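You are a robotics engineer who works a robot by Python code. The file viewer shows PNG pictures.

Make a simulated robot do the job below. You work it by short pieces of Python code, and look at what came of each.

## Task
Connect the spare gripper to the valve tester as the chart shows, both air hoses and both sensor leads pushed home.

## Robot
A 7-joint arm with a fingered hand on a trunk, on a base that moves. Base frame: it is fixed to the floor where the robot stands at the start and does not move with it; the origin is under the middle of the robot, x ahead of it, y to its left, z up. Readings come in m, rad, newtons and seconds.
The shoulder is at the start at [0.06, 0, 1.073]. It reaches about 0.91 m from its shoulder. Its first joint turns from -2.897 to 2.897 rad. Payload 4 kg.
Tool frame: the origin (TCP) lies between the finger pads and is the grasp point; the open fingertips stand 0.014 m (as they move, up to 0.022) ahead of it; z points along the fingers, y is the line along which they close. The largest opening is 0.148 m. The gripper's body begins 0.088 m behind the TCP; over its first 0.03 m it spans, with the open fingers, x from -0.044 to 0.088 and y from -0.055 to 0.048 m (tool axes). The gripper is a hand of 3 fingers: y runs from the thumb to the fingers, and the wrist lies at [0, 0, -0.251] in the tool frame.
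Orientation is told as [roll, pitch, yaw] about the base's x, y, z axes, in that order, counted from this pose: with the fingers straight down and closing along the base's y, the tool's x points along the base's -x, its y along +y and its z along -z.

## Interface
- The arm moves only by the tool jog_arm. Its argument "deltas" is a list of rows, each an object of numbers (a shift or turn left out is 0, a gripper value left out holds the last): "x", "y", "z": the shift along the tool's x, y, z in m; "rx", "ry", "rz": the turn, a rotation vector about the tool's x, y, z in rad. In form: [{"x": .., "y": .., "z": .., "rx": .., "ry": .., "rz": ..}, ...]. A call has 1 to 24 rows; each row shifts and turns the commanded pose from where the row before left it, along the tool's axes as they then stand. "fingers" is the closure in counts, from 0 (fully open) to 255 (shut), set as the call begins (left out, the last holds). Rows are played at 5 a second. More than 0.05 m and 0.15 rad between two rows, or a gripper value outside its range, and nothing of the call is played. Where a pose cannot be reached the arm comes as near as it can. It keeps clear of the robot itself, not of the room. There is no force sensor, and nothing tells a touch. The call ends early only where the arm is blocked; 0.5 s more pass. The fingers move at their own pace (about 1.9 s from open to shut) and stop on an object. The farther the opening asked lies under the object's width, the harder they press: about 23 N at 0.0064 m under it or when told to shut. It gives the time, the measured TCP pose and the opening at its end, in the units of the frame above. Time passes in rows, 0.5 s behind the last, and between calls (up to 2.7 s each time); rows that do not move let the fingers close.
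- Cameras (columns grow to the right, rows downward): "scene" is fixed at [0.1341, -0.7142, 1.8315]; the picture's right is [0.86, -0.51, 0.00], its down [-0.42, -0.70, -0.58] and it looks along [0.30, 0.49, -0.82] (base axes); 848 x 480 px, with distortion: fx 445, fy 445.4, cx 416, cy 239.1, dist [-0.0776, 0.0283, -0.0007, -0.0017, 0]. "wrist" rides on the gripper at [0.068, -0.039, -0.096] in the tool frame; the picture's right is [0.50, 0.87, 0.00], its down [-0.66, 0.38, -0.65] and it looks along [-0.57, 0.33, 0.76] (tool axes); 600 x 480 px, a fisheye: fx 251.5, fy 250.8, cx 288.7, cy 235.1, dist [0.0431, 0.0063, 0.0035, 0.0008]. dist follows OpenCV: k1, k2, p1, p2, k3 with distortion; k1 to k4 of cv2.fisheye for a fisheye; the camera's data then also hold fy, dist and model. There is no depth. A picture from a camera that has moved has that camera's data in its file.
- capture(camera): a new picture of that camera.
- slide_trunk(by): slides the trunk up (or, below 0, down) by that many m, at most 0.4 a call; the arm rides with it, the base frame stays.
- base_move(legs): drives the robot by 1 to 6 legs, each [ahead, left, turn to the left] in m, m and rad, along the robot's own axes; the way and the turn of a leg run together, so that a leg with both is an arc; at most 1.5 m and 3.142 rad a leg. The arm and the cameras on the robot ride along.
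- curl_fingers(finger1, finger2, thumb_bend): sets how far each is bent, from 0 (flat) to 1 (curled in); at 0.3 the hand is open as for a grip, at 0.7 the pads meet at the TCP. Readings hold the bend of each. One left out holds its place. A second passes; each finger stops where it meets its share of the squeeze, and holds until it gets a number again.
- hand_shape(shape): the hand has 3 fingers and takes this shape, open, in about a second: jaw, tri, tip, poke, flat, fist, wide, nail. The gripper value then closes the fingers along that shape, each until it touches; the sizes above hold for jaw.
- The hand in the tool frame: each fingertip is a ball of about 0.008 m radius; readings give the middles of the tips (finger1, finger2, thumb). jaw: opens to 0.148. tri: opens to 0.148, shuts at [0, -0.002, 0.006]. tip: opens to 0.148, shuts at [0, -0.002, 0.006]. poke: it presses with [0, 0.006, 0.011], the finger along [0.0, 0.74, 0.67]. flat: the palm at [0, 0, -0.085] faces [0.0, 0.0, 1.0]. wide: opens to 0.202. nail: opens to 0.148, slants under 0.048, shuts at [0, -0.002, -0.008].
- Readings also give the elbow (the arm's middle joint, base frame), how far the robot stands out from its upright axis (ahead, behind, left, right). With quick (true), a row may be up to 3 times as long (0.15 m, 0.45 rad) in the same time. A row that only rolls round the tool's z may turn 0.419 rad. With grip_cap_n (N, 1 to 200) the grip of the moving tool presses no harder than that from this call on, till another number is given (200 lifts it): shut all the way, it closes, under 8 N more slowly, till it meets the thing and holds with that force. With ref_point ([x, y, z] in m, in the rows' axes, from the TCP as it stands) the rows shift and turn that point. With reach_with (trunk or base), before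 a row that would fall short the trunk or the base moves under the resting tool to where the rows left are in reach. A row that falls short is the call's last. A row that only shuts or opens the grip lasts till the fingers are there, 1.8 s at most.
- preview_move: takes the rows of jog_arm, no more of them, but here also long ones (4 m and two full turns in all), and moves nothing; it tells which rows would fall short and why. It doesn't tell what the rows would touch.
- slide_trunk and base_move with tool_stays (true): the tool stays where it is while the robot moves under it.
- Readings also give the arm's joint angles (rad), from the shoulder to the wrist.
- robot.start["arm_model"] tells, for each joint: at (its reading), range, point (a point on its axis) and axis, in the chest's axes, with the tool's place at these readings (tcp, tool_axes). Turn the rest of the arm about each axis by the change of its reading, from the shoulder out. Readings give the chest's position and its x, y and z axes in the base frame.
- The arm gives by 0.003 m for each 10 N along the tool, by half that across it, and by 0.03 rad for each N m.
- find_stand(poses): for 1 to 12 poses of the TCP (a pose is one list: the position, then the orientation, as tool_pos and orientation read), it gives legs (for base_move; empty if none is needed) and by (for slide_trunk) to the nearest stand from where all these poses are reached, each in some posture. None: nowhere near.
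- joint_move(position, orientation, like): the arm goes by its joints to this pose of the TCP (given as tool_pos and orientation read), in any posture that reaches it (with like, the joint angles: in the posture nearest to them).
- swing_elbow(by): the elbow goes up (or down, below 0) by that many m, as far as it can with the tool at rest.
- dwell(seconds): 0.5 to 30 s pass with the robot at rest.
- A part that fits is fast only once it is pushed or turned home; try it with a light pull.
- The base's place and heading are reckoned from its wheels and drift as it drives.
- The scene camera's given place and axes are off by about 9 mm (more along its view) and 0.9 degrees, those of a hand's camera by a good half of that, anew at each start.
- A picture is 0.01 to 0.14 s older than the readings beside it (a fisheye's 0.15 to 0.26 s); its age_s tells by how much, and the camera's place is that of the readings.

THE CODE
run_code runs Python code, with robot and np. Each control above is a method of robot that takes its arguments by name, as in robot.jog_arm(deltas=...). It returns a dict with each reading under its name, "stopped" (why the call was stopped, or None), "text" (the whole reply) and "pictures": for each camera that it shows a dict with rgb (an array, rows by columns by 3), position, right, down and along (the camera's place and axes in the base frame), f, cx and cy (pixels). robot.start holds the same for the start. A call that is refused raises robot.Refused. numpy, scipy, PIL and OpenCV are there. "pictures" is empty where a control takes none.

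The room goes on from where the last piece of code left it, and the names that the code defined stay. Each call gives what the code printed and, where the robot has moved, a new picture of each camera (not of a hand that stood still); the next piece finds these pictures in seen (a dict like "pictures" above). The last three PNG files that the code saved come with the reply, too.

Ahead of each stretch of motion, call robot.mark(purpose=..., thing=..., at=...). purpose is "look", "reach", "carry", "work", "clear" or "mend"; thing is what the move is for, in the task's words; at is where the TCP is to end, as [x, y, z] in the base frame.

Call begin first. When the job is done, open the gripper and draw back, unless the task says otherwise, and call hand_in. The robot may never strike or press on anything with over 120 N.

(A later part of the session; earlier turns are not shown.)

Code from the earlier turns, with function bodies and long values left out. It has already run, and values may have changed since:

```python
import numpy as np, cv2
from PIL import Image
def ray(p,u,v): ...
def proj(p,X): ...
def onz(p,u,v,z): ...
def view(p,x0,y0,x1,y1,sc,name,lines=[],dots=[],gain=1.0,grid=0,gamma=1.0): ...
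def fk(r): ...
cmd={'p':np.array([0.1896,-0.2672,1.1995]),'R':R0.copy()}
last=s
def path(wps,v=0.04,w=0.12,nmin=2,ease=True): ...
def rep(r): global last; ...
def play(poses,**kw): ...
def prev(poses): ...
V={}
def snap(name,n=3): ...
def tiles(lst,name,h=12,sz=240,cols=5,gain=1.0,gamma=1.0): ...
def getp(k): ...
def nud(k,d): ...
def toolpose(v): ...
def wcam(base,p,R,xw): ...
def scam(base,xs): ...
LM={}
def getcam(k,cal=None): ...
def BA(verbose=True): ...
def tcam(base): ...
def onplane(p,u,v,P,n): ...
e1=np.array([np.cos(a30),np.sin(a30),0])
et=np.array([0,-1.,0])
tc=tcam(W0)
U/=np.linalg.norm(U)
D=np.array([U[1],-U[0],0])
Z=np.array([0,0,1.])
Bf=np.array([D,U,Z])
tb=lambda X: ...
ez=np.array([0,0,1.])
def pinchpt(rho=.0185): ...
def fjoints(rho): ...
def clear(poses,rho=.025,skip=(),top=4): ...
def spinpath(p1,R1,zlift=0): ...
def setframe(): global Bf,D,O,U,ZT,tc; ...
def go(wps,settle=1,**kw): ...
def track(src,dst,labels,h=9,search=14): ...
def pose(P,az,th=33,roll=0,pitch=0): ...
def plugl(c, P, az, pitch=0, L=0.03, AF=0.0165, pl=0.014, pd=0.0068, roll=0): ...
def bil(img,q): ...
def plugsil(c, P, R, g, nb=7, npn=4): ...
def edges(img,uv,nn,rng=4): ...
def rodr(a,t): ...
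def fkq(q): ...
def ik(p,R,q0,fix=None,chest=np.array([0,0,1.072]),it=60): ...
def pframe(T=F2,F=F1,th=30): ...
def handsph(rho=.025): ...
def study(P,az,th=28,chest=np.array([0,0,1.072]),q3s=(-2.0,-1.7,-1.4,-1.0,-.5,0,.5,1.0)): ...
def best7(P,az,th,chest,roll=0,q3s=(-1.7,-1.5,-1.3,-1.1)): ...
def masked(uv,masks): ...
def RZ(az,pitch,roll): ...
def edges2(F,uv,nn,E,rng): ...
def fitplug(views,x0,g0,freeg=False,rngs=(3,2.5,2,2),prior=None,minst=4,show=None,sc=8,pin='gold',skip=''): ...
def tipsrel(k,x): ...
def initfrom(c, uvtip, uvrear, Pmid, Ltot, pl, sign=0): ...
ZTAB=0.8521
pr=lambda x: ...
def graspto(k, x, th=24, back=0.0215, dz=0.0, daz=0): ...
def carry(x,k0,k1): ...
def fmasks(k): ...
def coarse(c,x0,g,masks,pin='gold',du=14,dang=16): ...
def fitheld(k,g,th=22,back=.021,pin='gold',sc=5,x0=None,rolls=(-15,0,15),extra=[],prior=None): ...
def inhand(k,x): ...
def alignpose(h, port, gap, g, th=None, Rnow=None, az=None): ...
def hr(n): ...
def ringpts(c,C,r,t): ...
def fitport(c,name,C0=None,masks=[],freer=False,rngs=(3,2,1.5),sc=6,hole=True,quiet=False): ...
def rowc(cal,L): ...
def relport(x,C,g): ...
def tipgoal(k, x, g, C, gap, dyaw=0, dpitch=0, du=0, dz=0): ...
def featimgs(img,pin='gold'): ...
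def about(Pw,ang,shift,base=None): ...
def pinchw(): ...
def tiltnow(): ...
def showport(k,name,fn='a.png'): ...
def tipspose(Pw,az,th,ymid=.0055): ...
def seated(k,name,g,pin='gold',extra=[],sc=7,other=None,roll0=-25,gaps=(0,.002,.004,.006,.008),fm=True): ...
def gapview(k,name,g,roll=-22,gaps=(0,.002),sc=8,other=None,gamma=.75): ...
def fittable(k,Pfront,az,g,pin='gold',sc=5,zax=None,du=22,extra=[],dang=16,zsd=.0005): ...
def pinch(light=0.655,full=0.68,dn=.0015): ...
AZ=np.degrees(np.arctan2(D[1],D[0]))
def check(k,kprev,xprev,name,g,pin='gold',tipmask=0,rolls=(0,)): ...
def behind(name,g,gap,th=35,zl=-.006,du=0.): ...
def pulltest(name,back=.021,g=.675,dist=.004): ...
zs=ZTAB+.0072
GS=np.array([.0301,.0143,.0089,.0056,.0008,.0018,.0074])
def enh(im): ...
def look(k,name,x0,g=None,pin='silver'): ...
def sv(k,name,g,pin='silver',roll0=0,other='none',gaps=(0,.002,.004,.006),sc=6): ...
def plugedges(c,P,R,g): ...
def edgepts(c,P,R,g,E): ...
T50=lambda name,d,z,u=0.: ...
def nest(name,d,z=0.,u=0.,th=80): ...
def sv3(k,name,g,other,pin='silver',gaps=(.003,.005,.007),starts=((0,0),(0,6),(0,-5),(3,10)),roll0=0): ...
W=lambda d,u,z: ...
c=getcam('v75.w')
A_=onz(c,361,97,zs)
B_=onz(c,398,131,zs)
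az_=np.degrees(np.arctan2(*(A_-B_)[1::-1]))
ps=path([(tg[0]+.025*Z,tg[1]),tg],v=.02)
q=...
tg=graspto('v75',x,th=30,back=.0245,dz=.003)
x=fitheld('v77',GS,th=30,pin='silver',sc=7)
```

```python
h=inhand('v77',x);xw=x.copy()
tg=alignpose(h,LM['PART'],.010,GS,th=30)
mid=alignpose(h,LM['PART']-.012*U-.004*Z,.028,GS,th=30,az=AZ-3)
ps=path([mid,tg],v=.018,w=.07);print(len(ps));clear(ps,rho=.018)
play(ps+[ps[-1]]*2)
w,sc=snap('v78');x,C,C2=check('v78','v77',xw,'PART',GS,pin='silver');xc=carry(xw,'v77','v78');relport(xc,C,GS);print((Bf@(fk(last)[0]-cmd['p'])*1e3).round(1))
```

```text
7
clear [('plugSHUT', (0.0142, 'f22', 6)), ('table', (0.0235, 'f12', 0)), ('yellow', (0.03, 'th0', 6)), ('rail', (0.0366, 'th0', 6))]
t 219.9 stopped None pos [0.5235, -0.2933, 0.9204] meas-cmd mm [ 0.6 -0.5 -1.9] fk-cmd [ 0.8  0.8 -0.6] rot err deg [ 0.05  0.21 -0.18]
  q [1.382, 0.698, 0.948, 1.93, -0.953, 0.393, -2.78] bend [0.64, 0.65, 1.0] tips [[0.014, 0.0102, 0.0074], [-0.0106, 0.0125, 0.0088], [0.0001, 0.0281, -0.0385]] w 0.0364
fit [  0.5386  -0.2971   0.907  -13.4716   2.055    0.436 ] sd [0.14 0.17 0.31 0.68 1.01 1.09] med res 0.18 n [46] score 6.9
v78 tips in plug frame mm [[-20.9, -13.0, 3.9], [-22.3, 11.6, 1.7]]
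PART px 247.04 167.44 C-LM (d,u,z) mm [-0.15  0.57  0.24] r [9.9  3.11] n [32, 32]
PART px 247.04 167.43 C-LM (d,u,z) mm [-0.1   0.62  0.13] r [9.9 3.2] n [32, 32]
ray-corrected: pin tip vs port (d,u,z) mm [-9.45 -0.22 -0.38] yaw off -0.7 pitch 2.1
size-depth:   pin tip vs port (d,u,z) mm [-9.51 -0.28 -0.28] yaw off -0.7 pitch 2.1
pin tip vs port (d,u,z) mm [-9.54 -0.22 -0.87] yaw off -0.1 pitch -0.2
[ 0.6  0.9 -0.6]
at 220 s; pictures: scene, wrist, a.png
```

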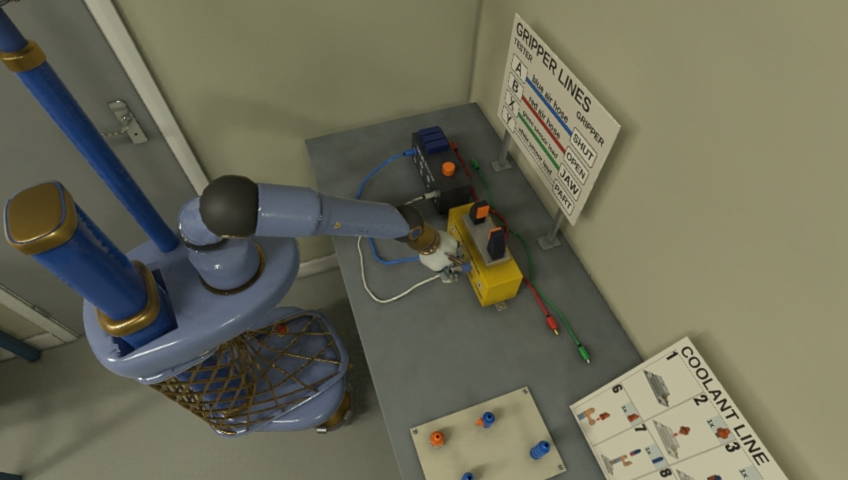

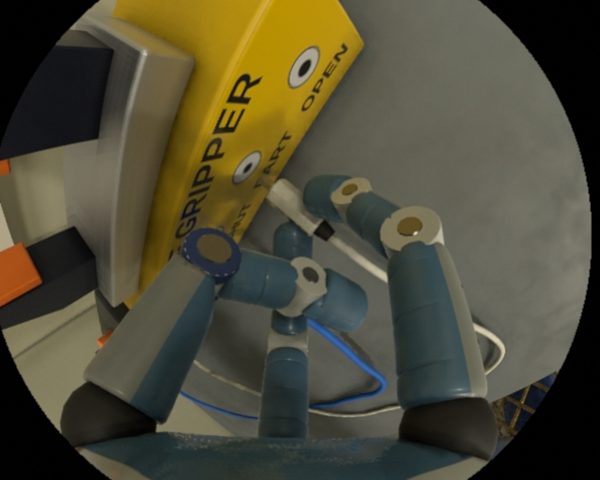

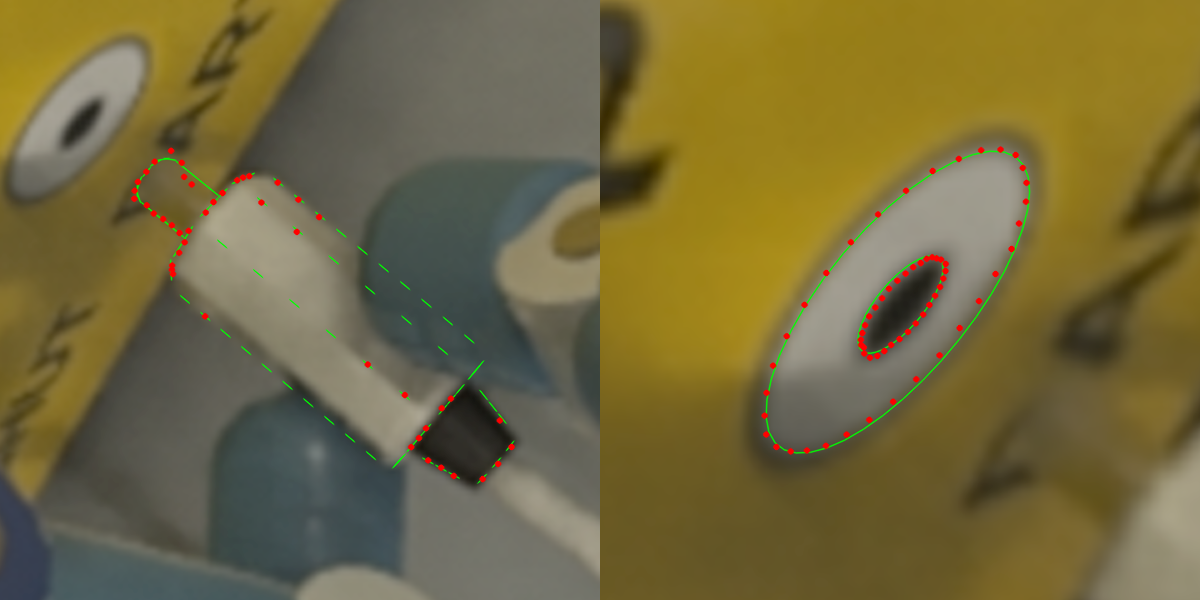

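```python
robot.mark(purpose='work',thing='start the white sensor lead in port PART',at=list(map(float,cmd['p']+.016*D)))
p0=cmd['p'].copy()
go([(p0+.007*D+.0008*Z+.0002*U,None),(p0+.012*D+.0010*Z+.0002*U,None),(p0+.0165*D+.002*Z+.0002*U,None)],v=.003,settle=2)
x=sv('v79','PART',GS,gaps=(.004,.006,.008));print((Bf@(fk(last)[0]-cmd['p'])*1e3).round(1))
```

```text
t 222.0 stopped None pos [0.5377, -0.2972, 0.9237] meas-cmd mm [-1.4 -1.  -0.6] fk-cmd [-1.8 -1.1 -0.1] rot err deg [ 0.02  0.34 -0.12]
  q [1.351, 0.73, 0.948, 1.868, -0.946, 0.435, -2.794] bend [0.63, 0.64, 1.0] tips [[0.0137, 0.0139, 0.0085], [-0.0114, 0.0147, 0.0081], [0.0001, 0.0281, -0.0385]] w 0.036
view offset [0. 0. 0.] own ring [-0.5 -0.2 -0.2]
gap 6.6 mm yaw 1.7 pitch 0.4 roll -1 off -0.1 -0.0 score 8.8
v79 tips in plug frame mm [[-21.0, -12.4, 2.8], [-20.8, 12.7, 2.8]]
[-1.5 -1.5 -0.1]
at 222 s; pictures: scene, wrist, a.png
```

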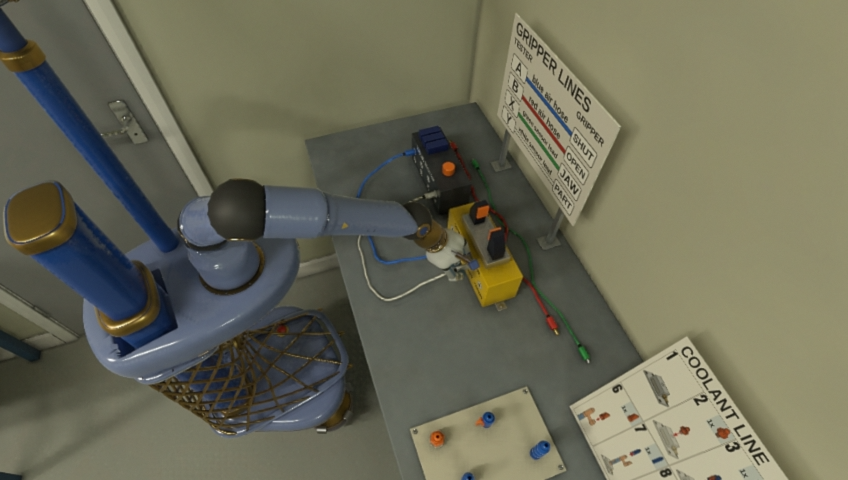

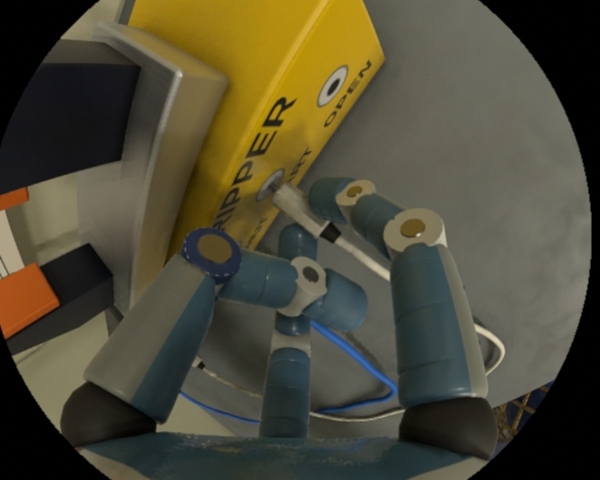

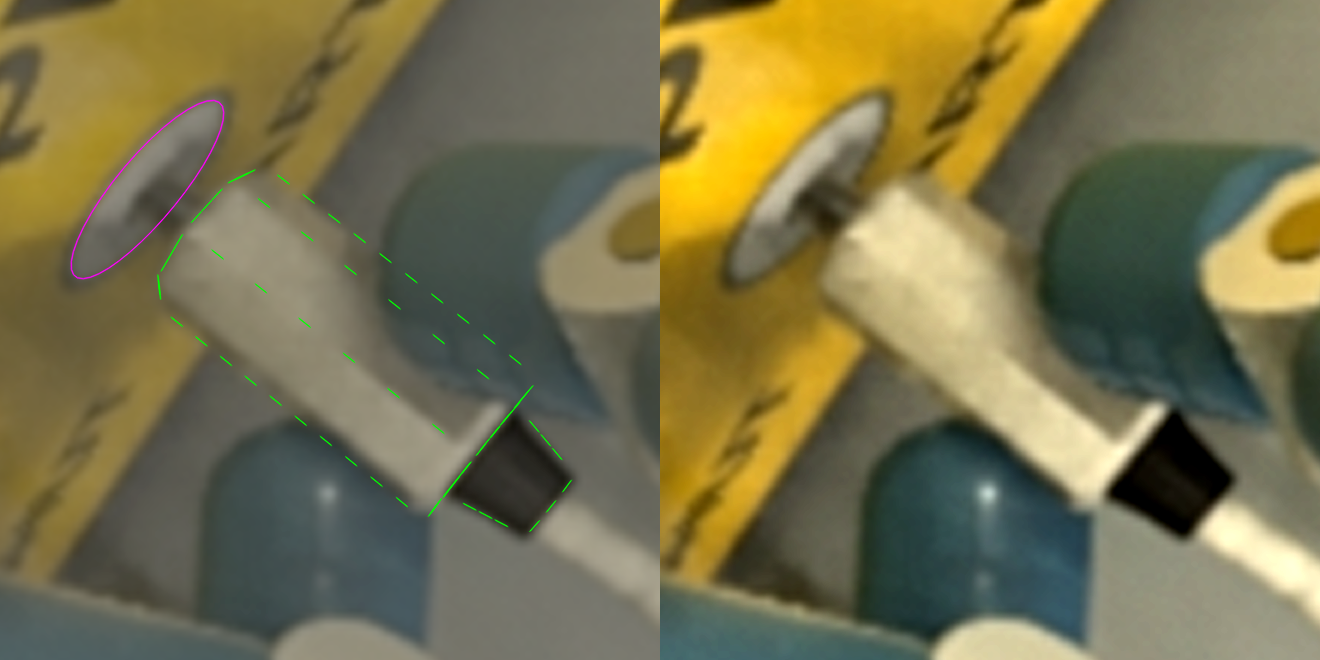

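```python
def swing(name,th1=45):
    wa=tipspose(LM[name]-.048*D+.010*Z,AZ,th1,ymid=.0055)
    return wa,nest(name,-.036,-.003)
wa,wb=swing('PART')
ps=path([wa,wb,nest('PART',-.016)],v=.012,w=.1);clear(ps,rho=.023);r=prev(ps)
print({k:v for k,v in r.items() if k not in('pictures','text')})
```

```text
clear [('plugSHUT', (0.005, 'f21', 12)), ('yellow', (0.0095, 'f22', 12)), ('table', (0.0229, 'f20', 10)), ('rail', (0.0269, 'th0', 0))]
every row is in reach
fingertips at the last pose, as now bent (base frame): [[0.538, -0.313, 0.893], [0.543, -0.288, 0.892], [0.495, -0.288, 0.887]]
{'stopped': None, 'every row is in reach': '', 'fingertips at the last pose, as now bent (base frame)': [[0.538, -0.313, 0.893], [0.543, -0.288, 0.892], [0.495, -0.288, 0.887]]}
at 222 s; pictures: scene, wrist
```

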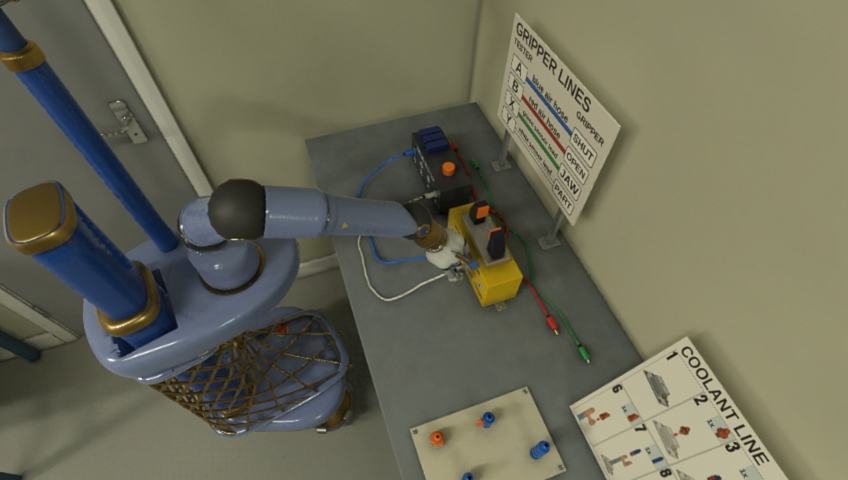

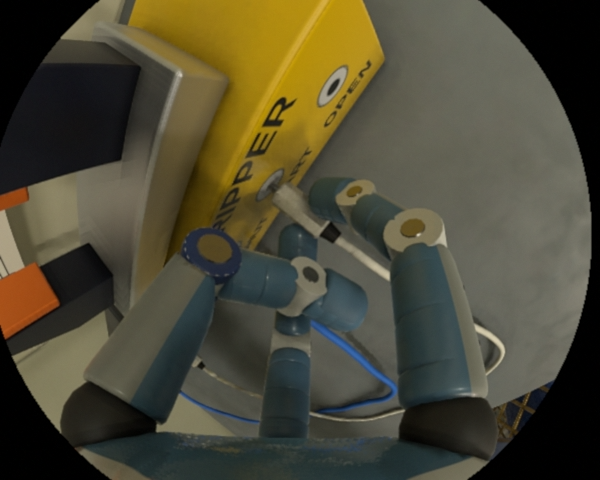

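```python
go([(cmd['p']+.0025*D,None)],v=.002,settle=0)
robot.mark(purpose='reach',thing='three-finger grip on the white plug in port PART',at=list(map(float,nest('PART',-.030,-.003)[0])))
rep(robot.curl_fingers(finger1=0.625,finger2=0.625))
go([wa],v=.012,w=.1,settle=0)
rep(robot.curl_fingers(thumb_bend=0.615))
go([nest('PART',-.040,-.003)],v=.012,w=.1,settle=2)
x=sv3('v80','PART',GS,'OPEN',starts=((0,3),(0,7),(3,10),(-3,8)),gaps=(.005,.007))
```

```text
t 222.8 stopped None pos [0.5414, -0.2982, 0.9236] meas-cmd mm [-0.1 -1.4 -0.7] fk-cmd [-3.2 -0.6 -0.6] rot err deg [ 0.05  0.45 -0.12]
  q [1.344, 0.735, 0.946, 1.859, -0.946, 0.44, -2.794] bend [0.63, 0.64, 1.0] tips [[0.0138, 0.0153, 0.009], [-0.0106, 0.0161, 0.0078], [0.0001, 0.0281, -0.0385]] w 0.0359
t 224.0 stopped None pos [0.5416, -0.2982, 0.9238] meas-cmd mm [ 0.1 -1.4 -0.5] fk-cmd [ 1.1 -1.8 -2. ] rot err deg [ 0.13  0.31 -0.06]
  q [1.339, 0.737, 0.942, 1.855, -0.949, 0.435, -2.791] bend [0.62, 0.62, 1.0] tips [[0.0204, 0.0116, 0.0063], [-0.0201, 0.0129, 0.006], [0.0001, 0.0281, -0.0385]] w 0.0363
t 225.6 stopped None pos [0.5103, -0.2923, 0.9254] meas-cmd mm [ 0.9 -1.3 -0.2] fk-cmd [ 1.7 -0.7 -1.5] rot err deg [ 0.15 -0.13  0.02]
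  q [1.066, 0.475, 0.377, 2.157, -0.998, -0.269, -2.646] bend [0.62, 0.62, 1.0] tips [[0.0191, 0.011, 0.0062], [-0.0186, 0.011, 0.006], [0.0001, 0.0281, -0.0385]] w 0.0363
t 226.8 stopped None pos [0.5104, -0.2924, 0.9254] meas-cmd mm [ 1.  -1.4 -0.2] fk-cmd [ 1.4 -0.9 -1.6] rot err deg [ 0.22 -0.08  0.02]
  q [1.068, 0.475, 0.379, 2.157, -0.998, -0.267, -2.646] bend [0.62, 0.62, 0.63] tips [[0.0191, 0.011, 0.0062], [-0.0186, 0.011, 0.006], [-0.0003, -0.0105, -0.0012]] w 0.0154
t 229.1 stopped None pos [0.5114, -0.2931, 0.904] meas-cmd mm [-0.4 -1.6 -1.5] fk-cmd [ 0.5 -1.3  0.1] rot err deg [0.14 0.1  0.19]
  q [0.663, 0.853, -0.19, 2.278, -0.586, -1.457, -3.009] bend [0.62, 0.62, 0.61] tips [[0.0191, 0.011, 0.0062], [-0.0186, 0.011, 0.006], [0.0004, -0.0237, 0.0055]] w 0.0254
view offset [-0.4 -0.6 -1.1] own ring [-0.6 -0.1 -1.1]
gap 7.5 mm yaw 3.0 pitch -0.2 roll 2 off 0.0 0.5 score 6.5
v80 tips in plug frame mm [[-34.3, -16.9, -13.5], [-32.6, 20.8, -13.5]]
rear in tool [ 2.  -2.9  7.2] lag [ 0.8 -1.1  0.1]
at 229 s; pictures: scene, wrist, a.png
```

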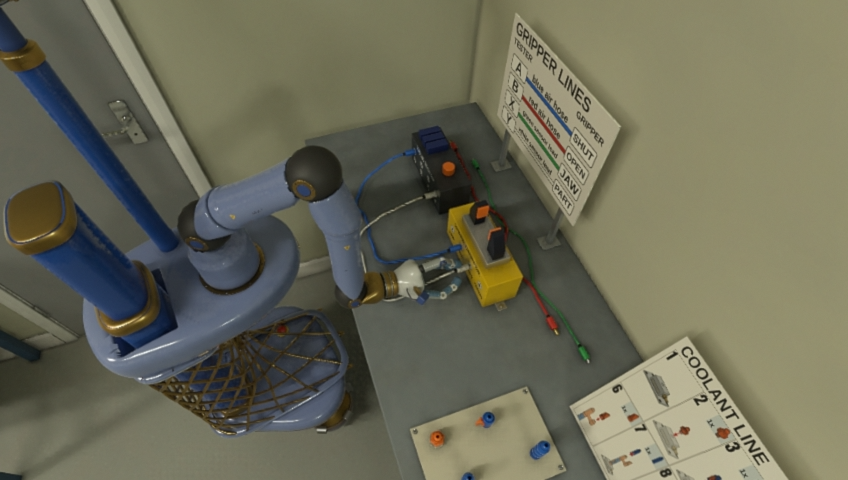

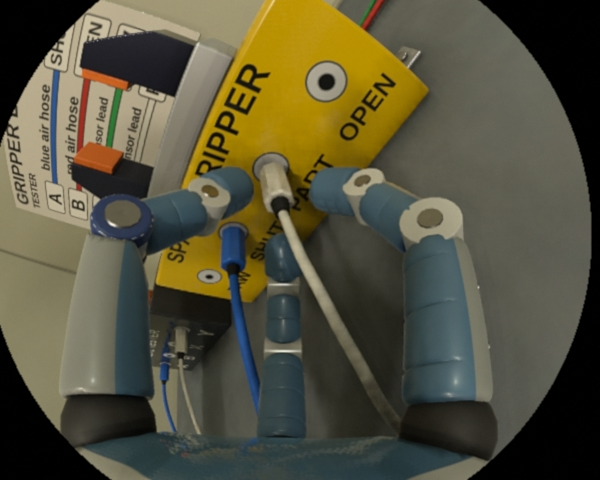

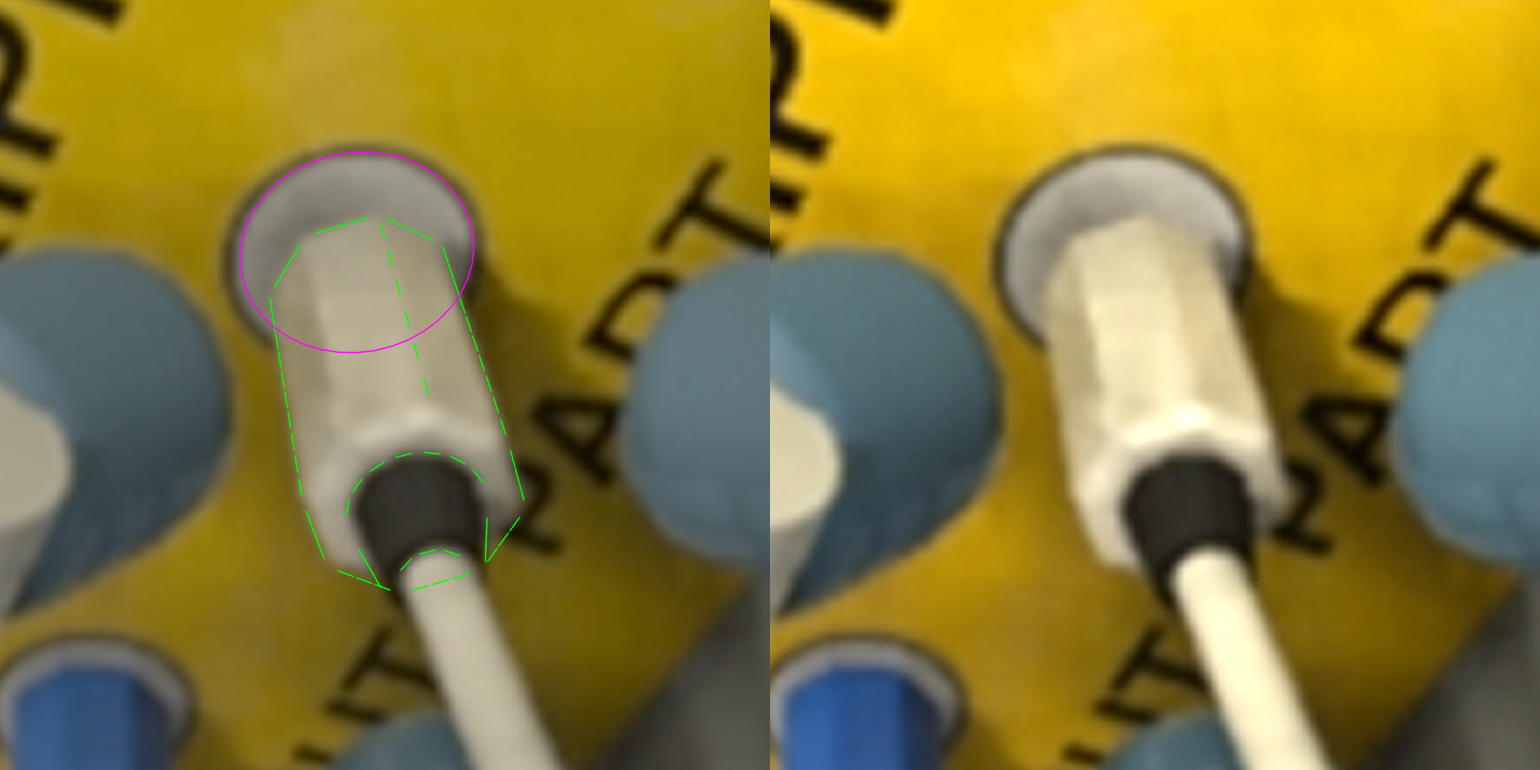

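```python
def trigrip(k,x,name,off,back=.0255,dz=.0008):
    a=RZ(*x[3:])[:,0];Pg=x[:3]-back*a;p,R=V[k]['tp'];sh=Pg-(p+R@np.array([0,0,.006]));print('shift',Bf@sh*1e3)
    e=Bf@(Pg-(LM[name]+Bf.T@np.array(off)*1e-3));print('tail off axis',e*1e3)
    small=np.hypot(e[1],e[2])<.0025
    go([(cmd['p']+sh+(dz*Z-.5*(e[1]*U+e[2]*Z) if small else 0),None)],v=.005,settle=0)
    rep(robot.curl_fingers(finger1=0.675,finger2=0.675,thumb_bend=0.672))
    if not small: go([(cmd['p']-e[1]*U-e[2]*Z+dz*Z,None)],v=.003,settle=0)
    rep(robot.curl_fingers(finger1=0.725,finger2=0.725,thumb_bend=0.72))
robot.mark(purpose='work',thing='push the white sensor lead home in port PART',at=list(map(float,nest('PART',-.017)[0])))
trigrip('v80',x,'PART',(-.5,-.3,-1.1))
go([(cmd['p']+.007*D,None)],v=.003,settle=2)
x=sv3('v81','PART',GS,'OPEN',starts=((0,0),(0,4),(0,-4)),gaps=(.0,.003,.006))
```

```text
shift [ 6.3    -1.7821  2.6302]
tail off axis [-32.8407  -2.2184   0.5242]
t 229.9 stopped None pos [0.5187, -0.2952, 0.9074] meas-cmd mm [ 0.9 -1.6 -1.3] fk-cmd [ 1.1 -1.1  0.3] rot err deg [0.14 0.1  0.25]
  q [0.6, 0.853, -0.25, 2.262, -0.572, -1.459, -2.957] bend [0.62, 0.62, 0.61] tips [[0.0191, 0.011, 0.0062], [-0.0186, 0.011, 0.006], [0.0004, -0.0237, 0.0055]] w 0.0254
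t 231.1 stopped None pos [0.5183, -0.2952, 0.9074] meas-cmd mm [ 0.5 -1.6 -1.3] fk-cmd [ 0.8 -0.7  0. ] rot err deg [0.14 0.1  0.19]
  q [0.6, 0.853, -0.248, 2.264, -0.569, -1.459, -2.958] bend [0.67, 0.67, 0.67] tips [[0.012, 0.006, 0.006], [-0.0124, 0.0058, 0.0063], [0.0001, -0.0149, 0.0063]] w 0.0086
t 232.4 stopped None pos [0.5188, -0.2945, 0.9082] meas-cmd mm [ 1.  -0.9 -0.5] fk-cmd [ 0.8 -0.2  0. ] rot err deg [0.14 0.1  0.25]
  q [0.6, 0.853, -0.248, 2.264, -0.571, -1.459, -2.958] bend [0.69, 0.69, 0.74] tips [[0.0098, 0.001, 0.0064], [-0.0111, 0.0007, 0.0057], [-0.0008, -0.0012, 0.0008]] w 0.0001
t 233.9 stopped None pos [0.5256, -0.2961, 0.909] meas-cmd mm [ 1.  -1.   0.3] fk-cmd [ 0.8 -0.2  0. ] rot err deg [0.25 0.08 0.25]
  q [0.461, 0.885, -0.386, 2.248, -0.524, -1.497, -2.855] bend [0.69, 0.69, 0.74] tips [[0.0098, 0.001, 0.0064], [-0.0111, 0.0023, 0.0058], [0.0004, -0.0016, 0.0016]] w 0.0001
view offset [-0.8  0.1 -1.8] own ring [-0.8  0.3 -1.7]
gap 2.2 mm yaw -6.8 pitch 11.3 roll -4 off -0.0 0.0 score 5.2
v81 tips in plug frame mm [[-20.8, -14.0, 6.1], [-24.3, 6.7, 5.7]]
rear in tool [-5.   9.9  1.7] lag [ 0.8 -0.1  0. ]
at 234 s; pictures: scene, wrist, a.png
```

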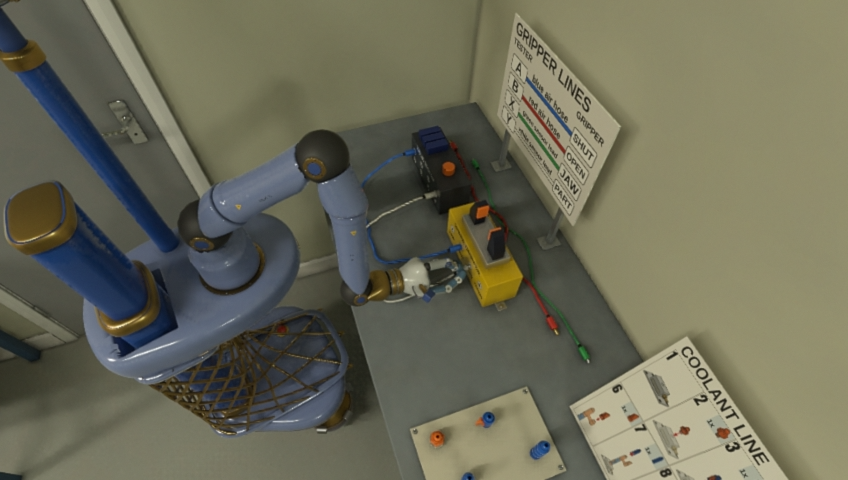

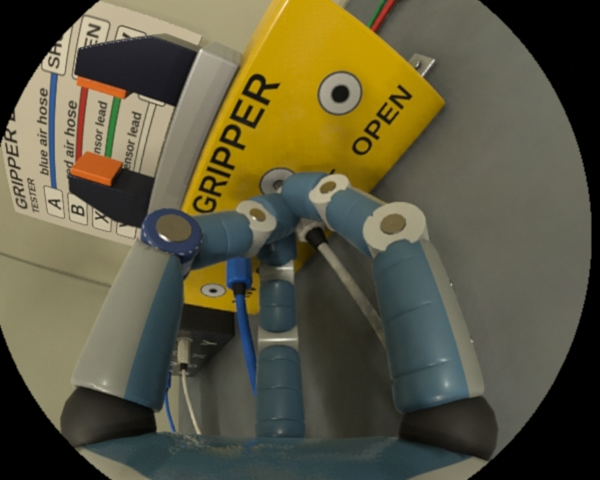

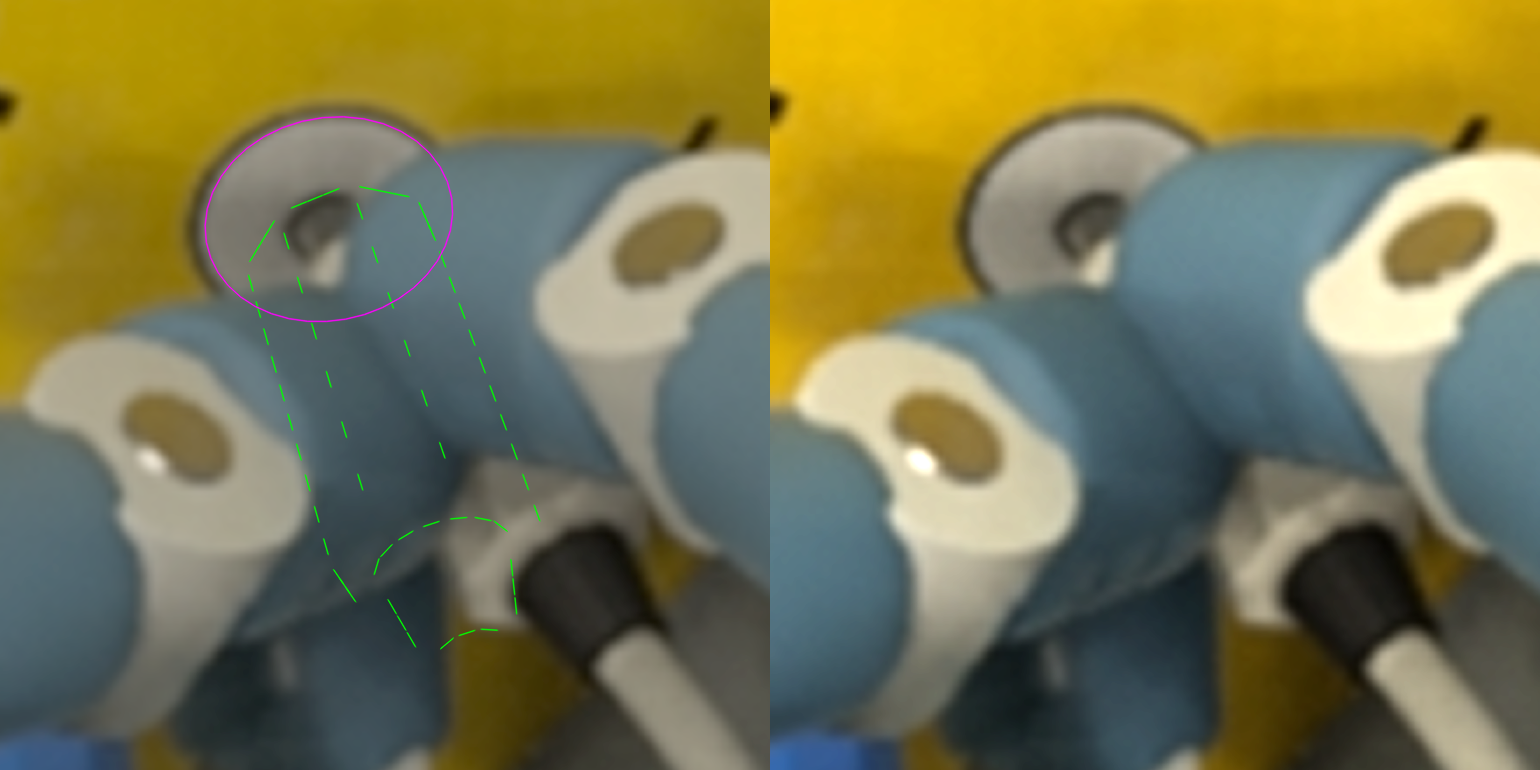

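```python
robot.mark(purpose='mend',thing='grip the white plug in port PART again',at=list(map(float,nest('PART',-.031,-.010)[0])))
rep(robot.curl_fingers(finger1=0.625,finger2=0.625,thumb_bend=0.615))
go([nest('PART',-.036,-.006,-.001)],v=.006,settle=2)
x=sv3('v82','PART',GS,'OPEN',starts=((0,6),(0,12),(3,15),(-3,15),(0,20)),gaps=(.005,.007,.009))
```

```text
t 235.2 stopped None pos [0.5259, -0.2964, 0.9089] meas-cmd mm [ 1.3 -1.3  0.2] fk-cmd [ 0.8 -1.6  0.5] rot err deg [0.14 0.1  0.25]
  q [0.463, 0.885, -0.386, 2.246, -0.524, -1.497, -2.855] bend [0.62, 0.62, 0.61] tips [[0.0203, 0.0112, 0.0057], [-0.0203, 0.0122, 0.0062], [0.0002, -0.0244, 0.0057]] w 0.026
t 236.1 stopped None pos [0.5174, -0.2952, 0.9032] meas-cmd mm [ 1.9 -1.8  0.7] fk-cmd [ 1.2  0.2 -1.1] rot err deg [0.14 0.1  0.25]
  q [0.405, 0.932, -0.457, 2.26, -0.503, -1.564, -2.817] bend [0.62, 0.62, 0.61] tips [[0.0203, 0.0112, 0.0057], [-0.0203, 0.0122, 0.0062], [0.0002, -0.0244, 0.0057]] w 0.026
view offset [-1.1  0.2 -3.2] own ring [-1.3  0.5 -3.2]
gap 10.4 mm yaw 3.1 pitch 20.8 roll 2 off -0.2 1.8 score 8.0
v82 tips in plug frame mm [[-30.0, -19.1, -0.6], [-28.2, 21.5, -2.4]]
rear in tool [ 1.3 10.9  4.4] lag [ 1.1  0.4 -1.1]
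at 236 s; pictures: scene, wrist, a.png
```

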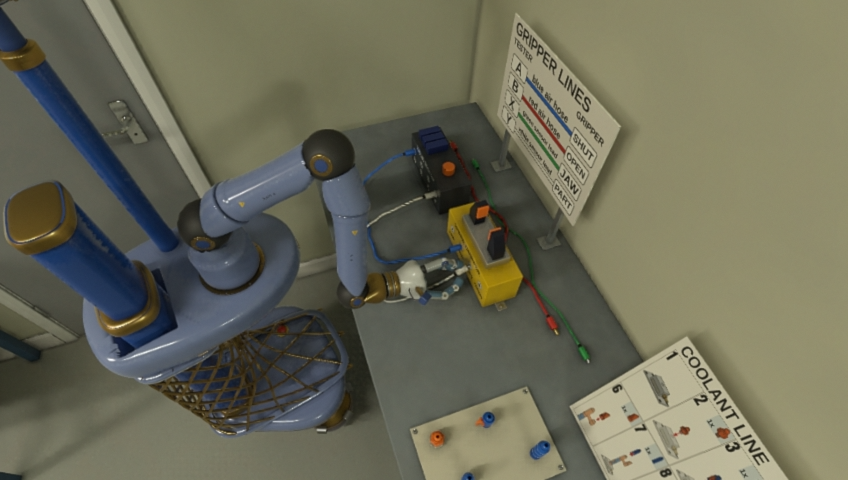

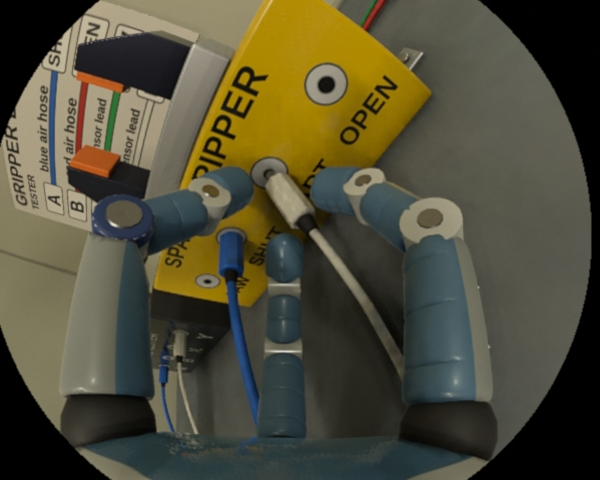

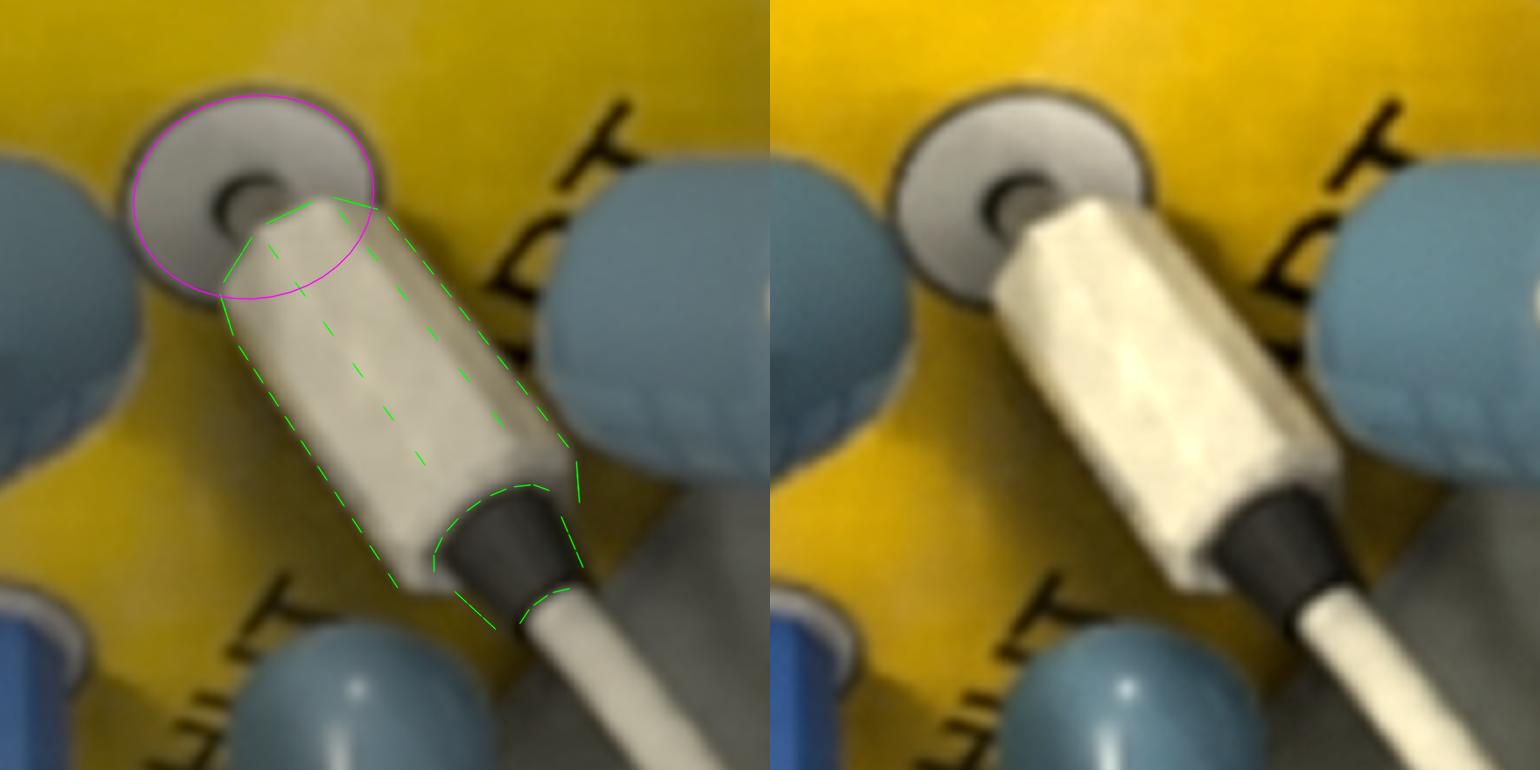

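```python
k='v82';a=RZ(*x[3:])[:,0];up=RZ(*x[3:5],0)[:,2];p,R=V[k]['tp'];dv=V[k]['cp']-p
Pc=LM['PART']+Bf.T@np.array([-.0012,.0003,-.0032])
Pf=x[:3]+.0008*D-.0006*Z-.023*a-.0100*up;print(Bf@(Pf-Pc)*1e3)
t1=tipspose(Pf+dv,AZ,73,ymid=.0058);ps=path([t1],v=.006,w=.05);clear(ps,rho=.022)
play(ps)
rep(robot.curl_fingers(finger1=0.688,finger2=0.688))
r0=Bf@(Pf-Pc);wp=[]
for f in(.35,.7,1.):
    an=np.radians(21*f);d_=r0[0]*np.cos(an)+r0[2]*np.sin(an);z_=-r0[0]*np.sin(an)+r0[2]*np.cos(an)
    wp.append(tipspose(Pc+dv+(d_+.001*f)*D+r0[1]*(1-f)*U+(z_+.0005*f)*Z,AZ,73+7*f,ymid=.0058));print(d_,z_)
go(wp,v=.004,w=.04,settle=2)
x=sv3('v83','PART',GS,'OPEN',starts=((0,0),(0,6),(0,-4),(0,12)),gaps=(.005,.007,.009))
```

```text
[-26.4983  -1.9775 -21.1069]
clear [('table', (0.0121, 'f21', 4)), ('plugSHUT', (0.0172, 'f22', 0)), ('yellow', (0.0215, 'f12', 4)), ('rail', (0.0646, 'f12', 0))]
t 237.6 stopped None pos [0.5245, -0.2967, 0.8907] meas-cmd mm [ 0.1 -0.6 -0.2] fk-cmd [ 0.2  0.5 -1. ] rot err deg [-0.05 -0.22  0.31]
  q [0.365, 0.89, -0.487, 2.238, -0.543, -1.396, -2.77] bend [0.62, 0.62, 0.61] tips [[0.0203, 0.0112, 0.0057], [-0.0203, 0.0122, 0.0062], [0.0002, -0.0244, 0.0057]] w 0.026
t 238.9 stopped None pos [0.5241, -0.2972, 0.891] meas-cmd mm [-0.3 -1.1  0.1] fk-cmd [-0.3  0.1 -0.9] rot err deg [-0.06 -0.27  0.19]
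  q [0.365, 0.89, -0.489, 2.238, -0.545, -1.396, -2.768] bend [0.69, 0.69, 0.61] tips [[0.0083, 0.0053, 0.0057], [-0.008, 0.0052, 0.0065], [0.0001, -0.0252, 0.0062]] w 0.0163
-0.02898077736548935 -0.017543534277255093
-0.03098699453262714 -0.01369186698300199
-0.03230233028326445 -0.01020884469057006
t 240.6 stopped None pos [0.5208, -0.2932, 0.9028] meas-cmd mm [ 1.5 -0.3  1. ] fk-cmd [ 0.2 -0.8 -1.3] rot err deg [-0.07 -0.03  0.08]
  q [0.398, 0.937, -0.456, 2.253, -0.489, -1.56, -2.817] bend [0.68, 0.68, 0.61] tips [[0.0102, 0.005, 0.006], [-0.0103, 0.0054, 0.0054], [-0.0003, -0.0235, 0.0056]] w 0.0169
view offset [-0.7  0.4 -1.9] own ring [-0.7  0.6 -1.8]
gap 11.6 mm yaw 4.4 pitch -5.6 roll 6 off 0.0 -0.0 score 3.3
v83 tips in plug frame mm [[-20.1, -7.9, -13.7], [-19.1, 12.6, -13.9]]
rear in tool [ 3.  -7.8 -5.6] lag [ 0.4 -0.7 -1.3]
at 241 s; pictures: scene, wrist, a.png
```

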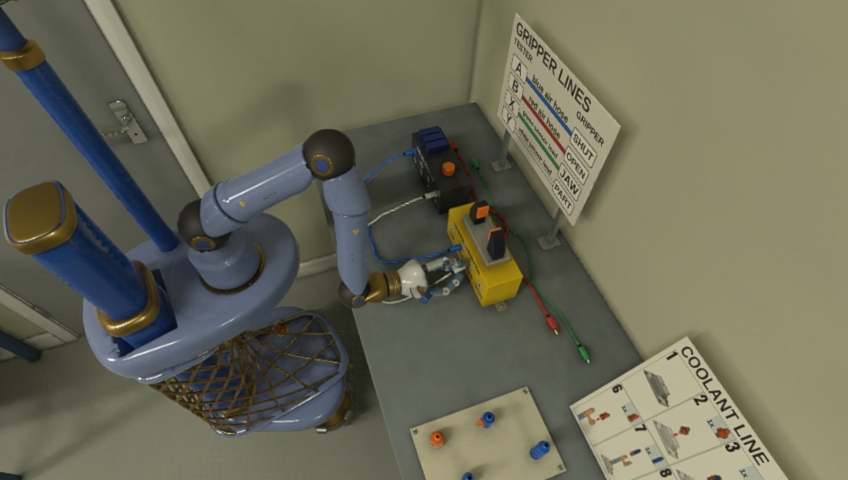

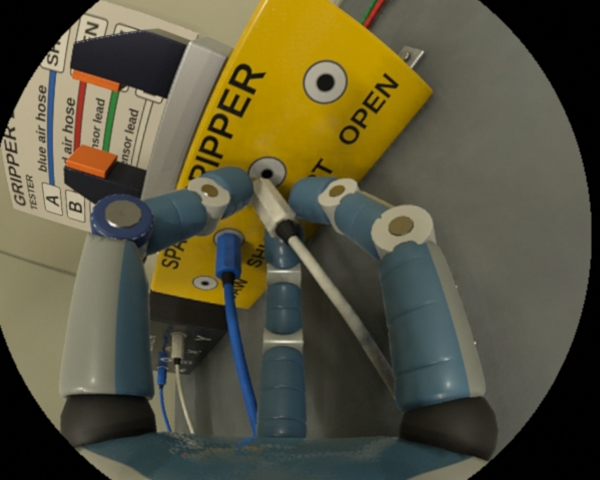

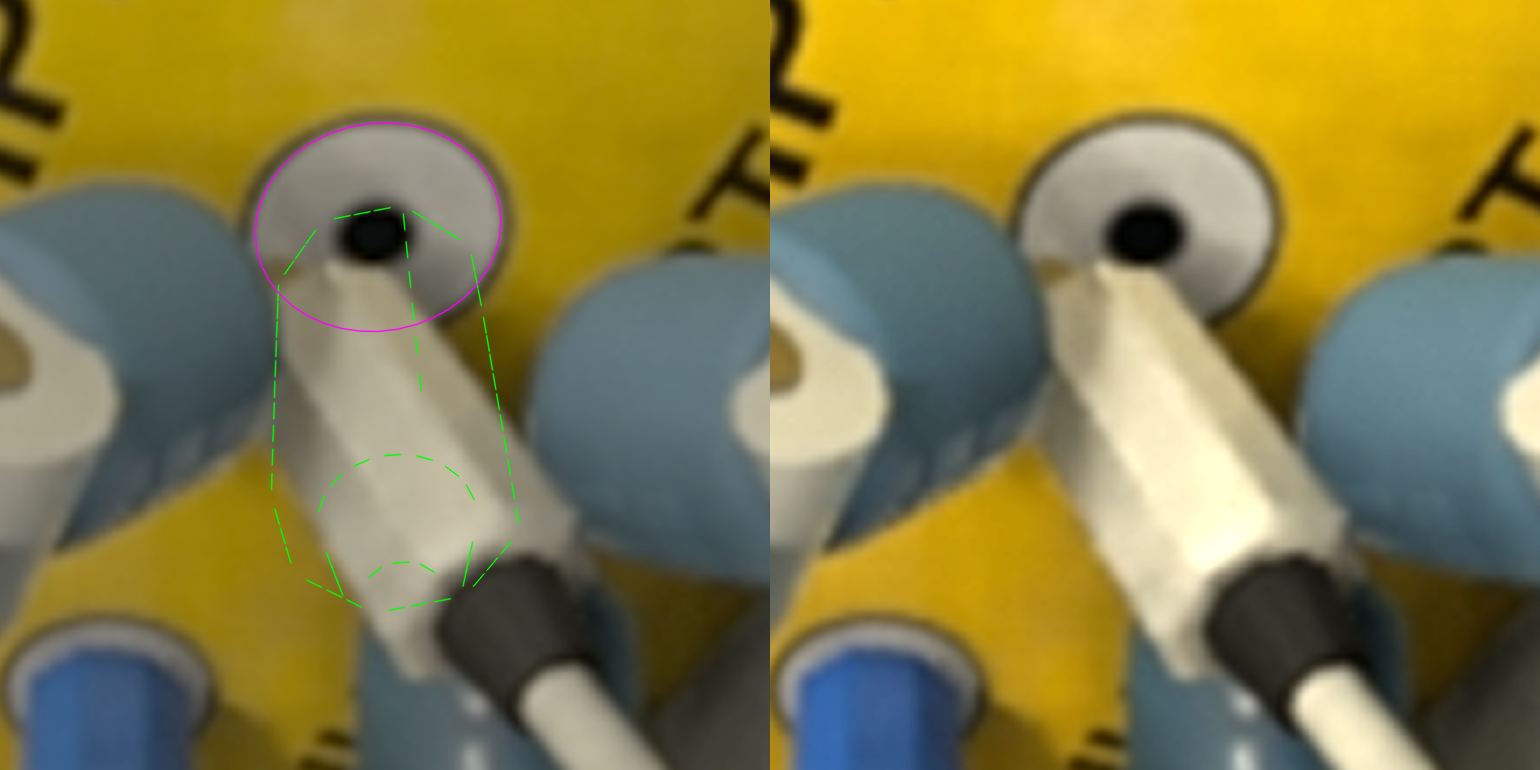

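```python
k='v83';c=getcam(k+'.w');p,R=V[k]['tp']
def tmask(k):
    T=np.array(V[k]['r']['fingertips']);ex=[]
    for t,e in((T[0],e1),(T[2],et)):
        for s_ in(0,.008,.016):
            Cc=t+s_*(e-ez)*.7;u,v=proj(tc,Cc);ex.append((u,v,251*.0095/np.linalg.norm(Cc-tc['position'])+1))
    return ex
def fitnest(k,g,starts,pin='silver',skip='pt',sc=7,extra=[],prior=None):
    import io,contextlib
    c=getcam(k+'.w');p,R=V[k]['tp'];MK=tmask(k)+extra;best=None;F=featimgs(c['rgb'],pin)
    for x0 in starts:
        buf=io.StringIO()
        with contextlib.redirect_stdout(buf): x,_=fitplug([(c,MK)],x0,g,sc=sc,rngs=(5,3.5,2.5,2,1.5),pin=pin,skip=skip,prior=prior)
        Rx=RZ(*x[3:]);E=[e for e in plugedges(c,x[:3],Rx,g) if e[0] not in skip];uv,nn=edgepts(c,x[:3],Rx,g,E);q,st=edges2(F,uv,nn,E,2);ok=~masked(uv,MK)
        score=np.mean((np.minimum(st,12)*np.exp(-((q-uv)**2).sum(1)/.5))[ok])
        if best is None or score>best[0]: best=(score,x,buf.getvalue(),fitplug.im)
    x=best[1];print(best[2].strip(),'score',round(best[0],2));fitplug.im=best[3];T=p+np.array(V[k]['r']['fingertips'])@R.T
    print('tips in plug frame',((T-x[:3])@RZ(x[3],x[4],0)*1e3).round(1).tolist(),'axis in tool',(R.T@RZ(*x[3:])[:,0]).round(3));return x
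st=[]
o,d_=ray(c,285,227)
for dep in(.115,.12):
  for pit in(18,26):
    for ro in(-10,10):
        B_=o+d_*dep;st.append(np.r_[B_+.0301*RZ(AZ+3,pit,0)[:,0],AZ+3,pit,ro])
x=fitnest(k,GS,st);Image.fromarray(fitplug.im).save('a.png');relport(x,LM['PART']+Bf.T@np.array([-.0007,.0005,-.0018]),GS)
```

```text
fit [ 0.5414 -0.2957  0.9122 -6.2795 20.3167 -1.7695] sd [1.09 0.3  0.34 0.75 0.91 1.44] med res 0.26 n [39] score 7.33
tips in plug frame [[-22.8, -10.7, -9.6], [-21.4, 9.7, -10.4], [-7.7, -0.8, 14.8]] axis in tool [-0.104 -0.504  0.858]
pin tip vs port (d,u,z) mm [-7.08  2.94  9.63] yaw off 6.5 pitch 20.3
at 241 s; pictures: a.png
```

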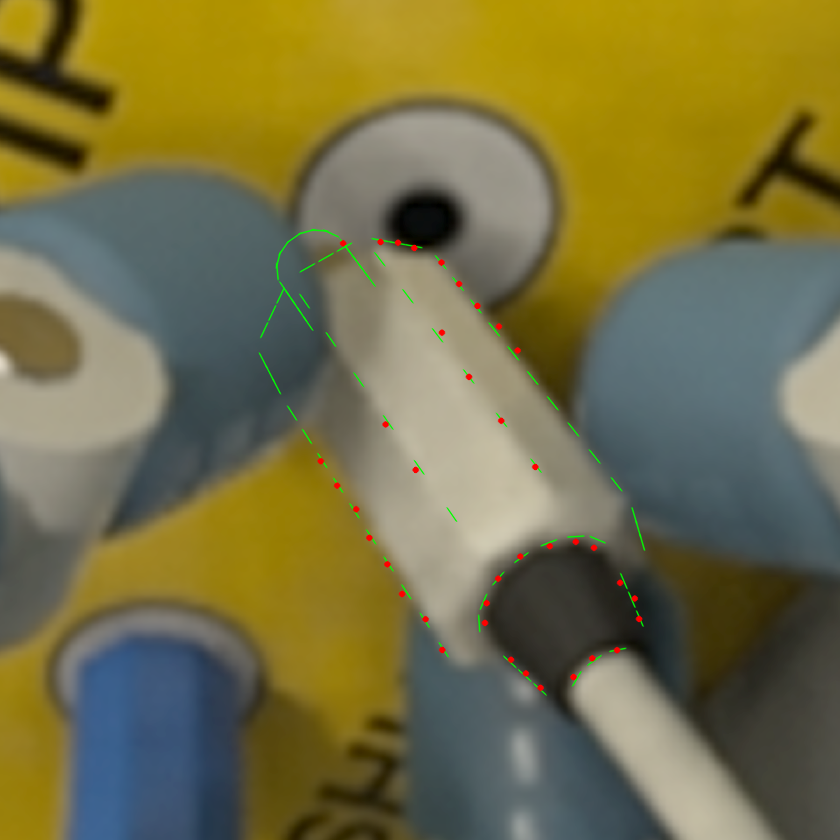

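```python
rep(robot.curl_fingers(thumb_bend=0.655))
rep(robot.curl_fingers(finger1=0.71,finger2=0.71,thumb_bend=0.672))
robot.dwell(seconds=.5)
snap('v84',3);k='v84';c=getcam(k+'.w');p,R=V[k]['tp'];T=p+R@np.mean(V[k]['r']['fingertips'][:2],0);st=[]
for pit in(-8,0,8,16):
    for bk in(.020,.024):
        Rx=RZ(AZ+3,pit,0);st.append(np.r_[T+.009*Rx[:,2]+bk*Rx[:,0],AZ+3,pit,0])
x=fitnest(k,GS,st);u,v=np.round(proj(c,x[:3]-.012*RZ(*x[3:])[:,0]));Image.fromarray(np.hstack([fitplug.im,enh(view(c,u-60,v-60,u+60,v+60,7,None))])).save('a.png')
relport(x,LM['PART']+Bf.T@np.array([-.0007,.0005,-.0018]),GS)
```

```text
t 241.9 stopped None pos [0.5209, -0.2932, 0.9028] meas-cmd mm [ 1.6 -0.3  1. ] fk-cmd [ 0.3 -0.5 -1.4] rot err deg [-0.07 -0.03  0.08]
  q [0.398, 0.937, -0.456, 2.253, -0.49, -1.56, -2.817] bend [0.68, 0.68, 0.64] tips [[0.0101, 0.0054, 0.0049], [-0.011, 0.0055, 0.0065], [0.0002, -0.0181, 0.0055]] w 0.0103
t 242.7 stopped None pos [0.5209, -0.2932, 0.9028] meas-cmd mm [ 1.6 -0.3  1. ] fk-cmd [ 0.3 -0.5 -1.4] rot err deg [-0.07 -0.03  0.08]
  q [0.398, 0.937, -0.456, 2.253, -0.49, -1.56, -2.817] bend [0.68, 0.68, 0.69] tips [[0.0086, 0.0062, 0.0076], [-0.0086, 0.0059, 0.0064], [0.0001, -0.0171, 0.0089]] w 0.0089
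fit [ 0.5462 -0.296   0.902  -7.6118 -2.8382  3.0876] sd [0.76 0.34 0.51 0.48 0.62 1.45] med res 0.35 n [41] score 6.08
tips in plug frame [[-20.6, -9.8, -9.2], [-20.2, 7.4, -8.7], [-15.6, -1.8, 13.8]] axis in tool [-0.087 -0.124  0.988]
pin tip vs port (d,u,z) mm [-1.79  3.47 -4.12] yaw off 5.1 pitch -2.8
at 243 s; pictures: scene, wrist, a.png
```

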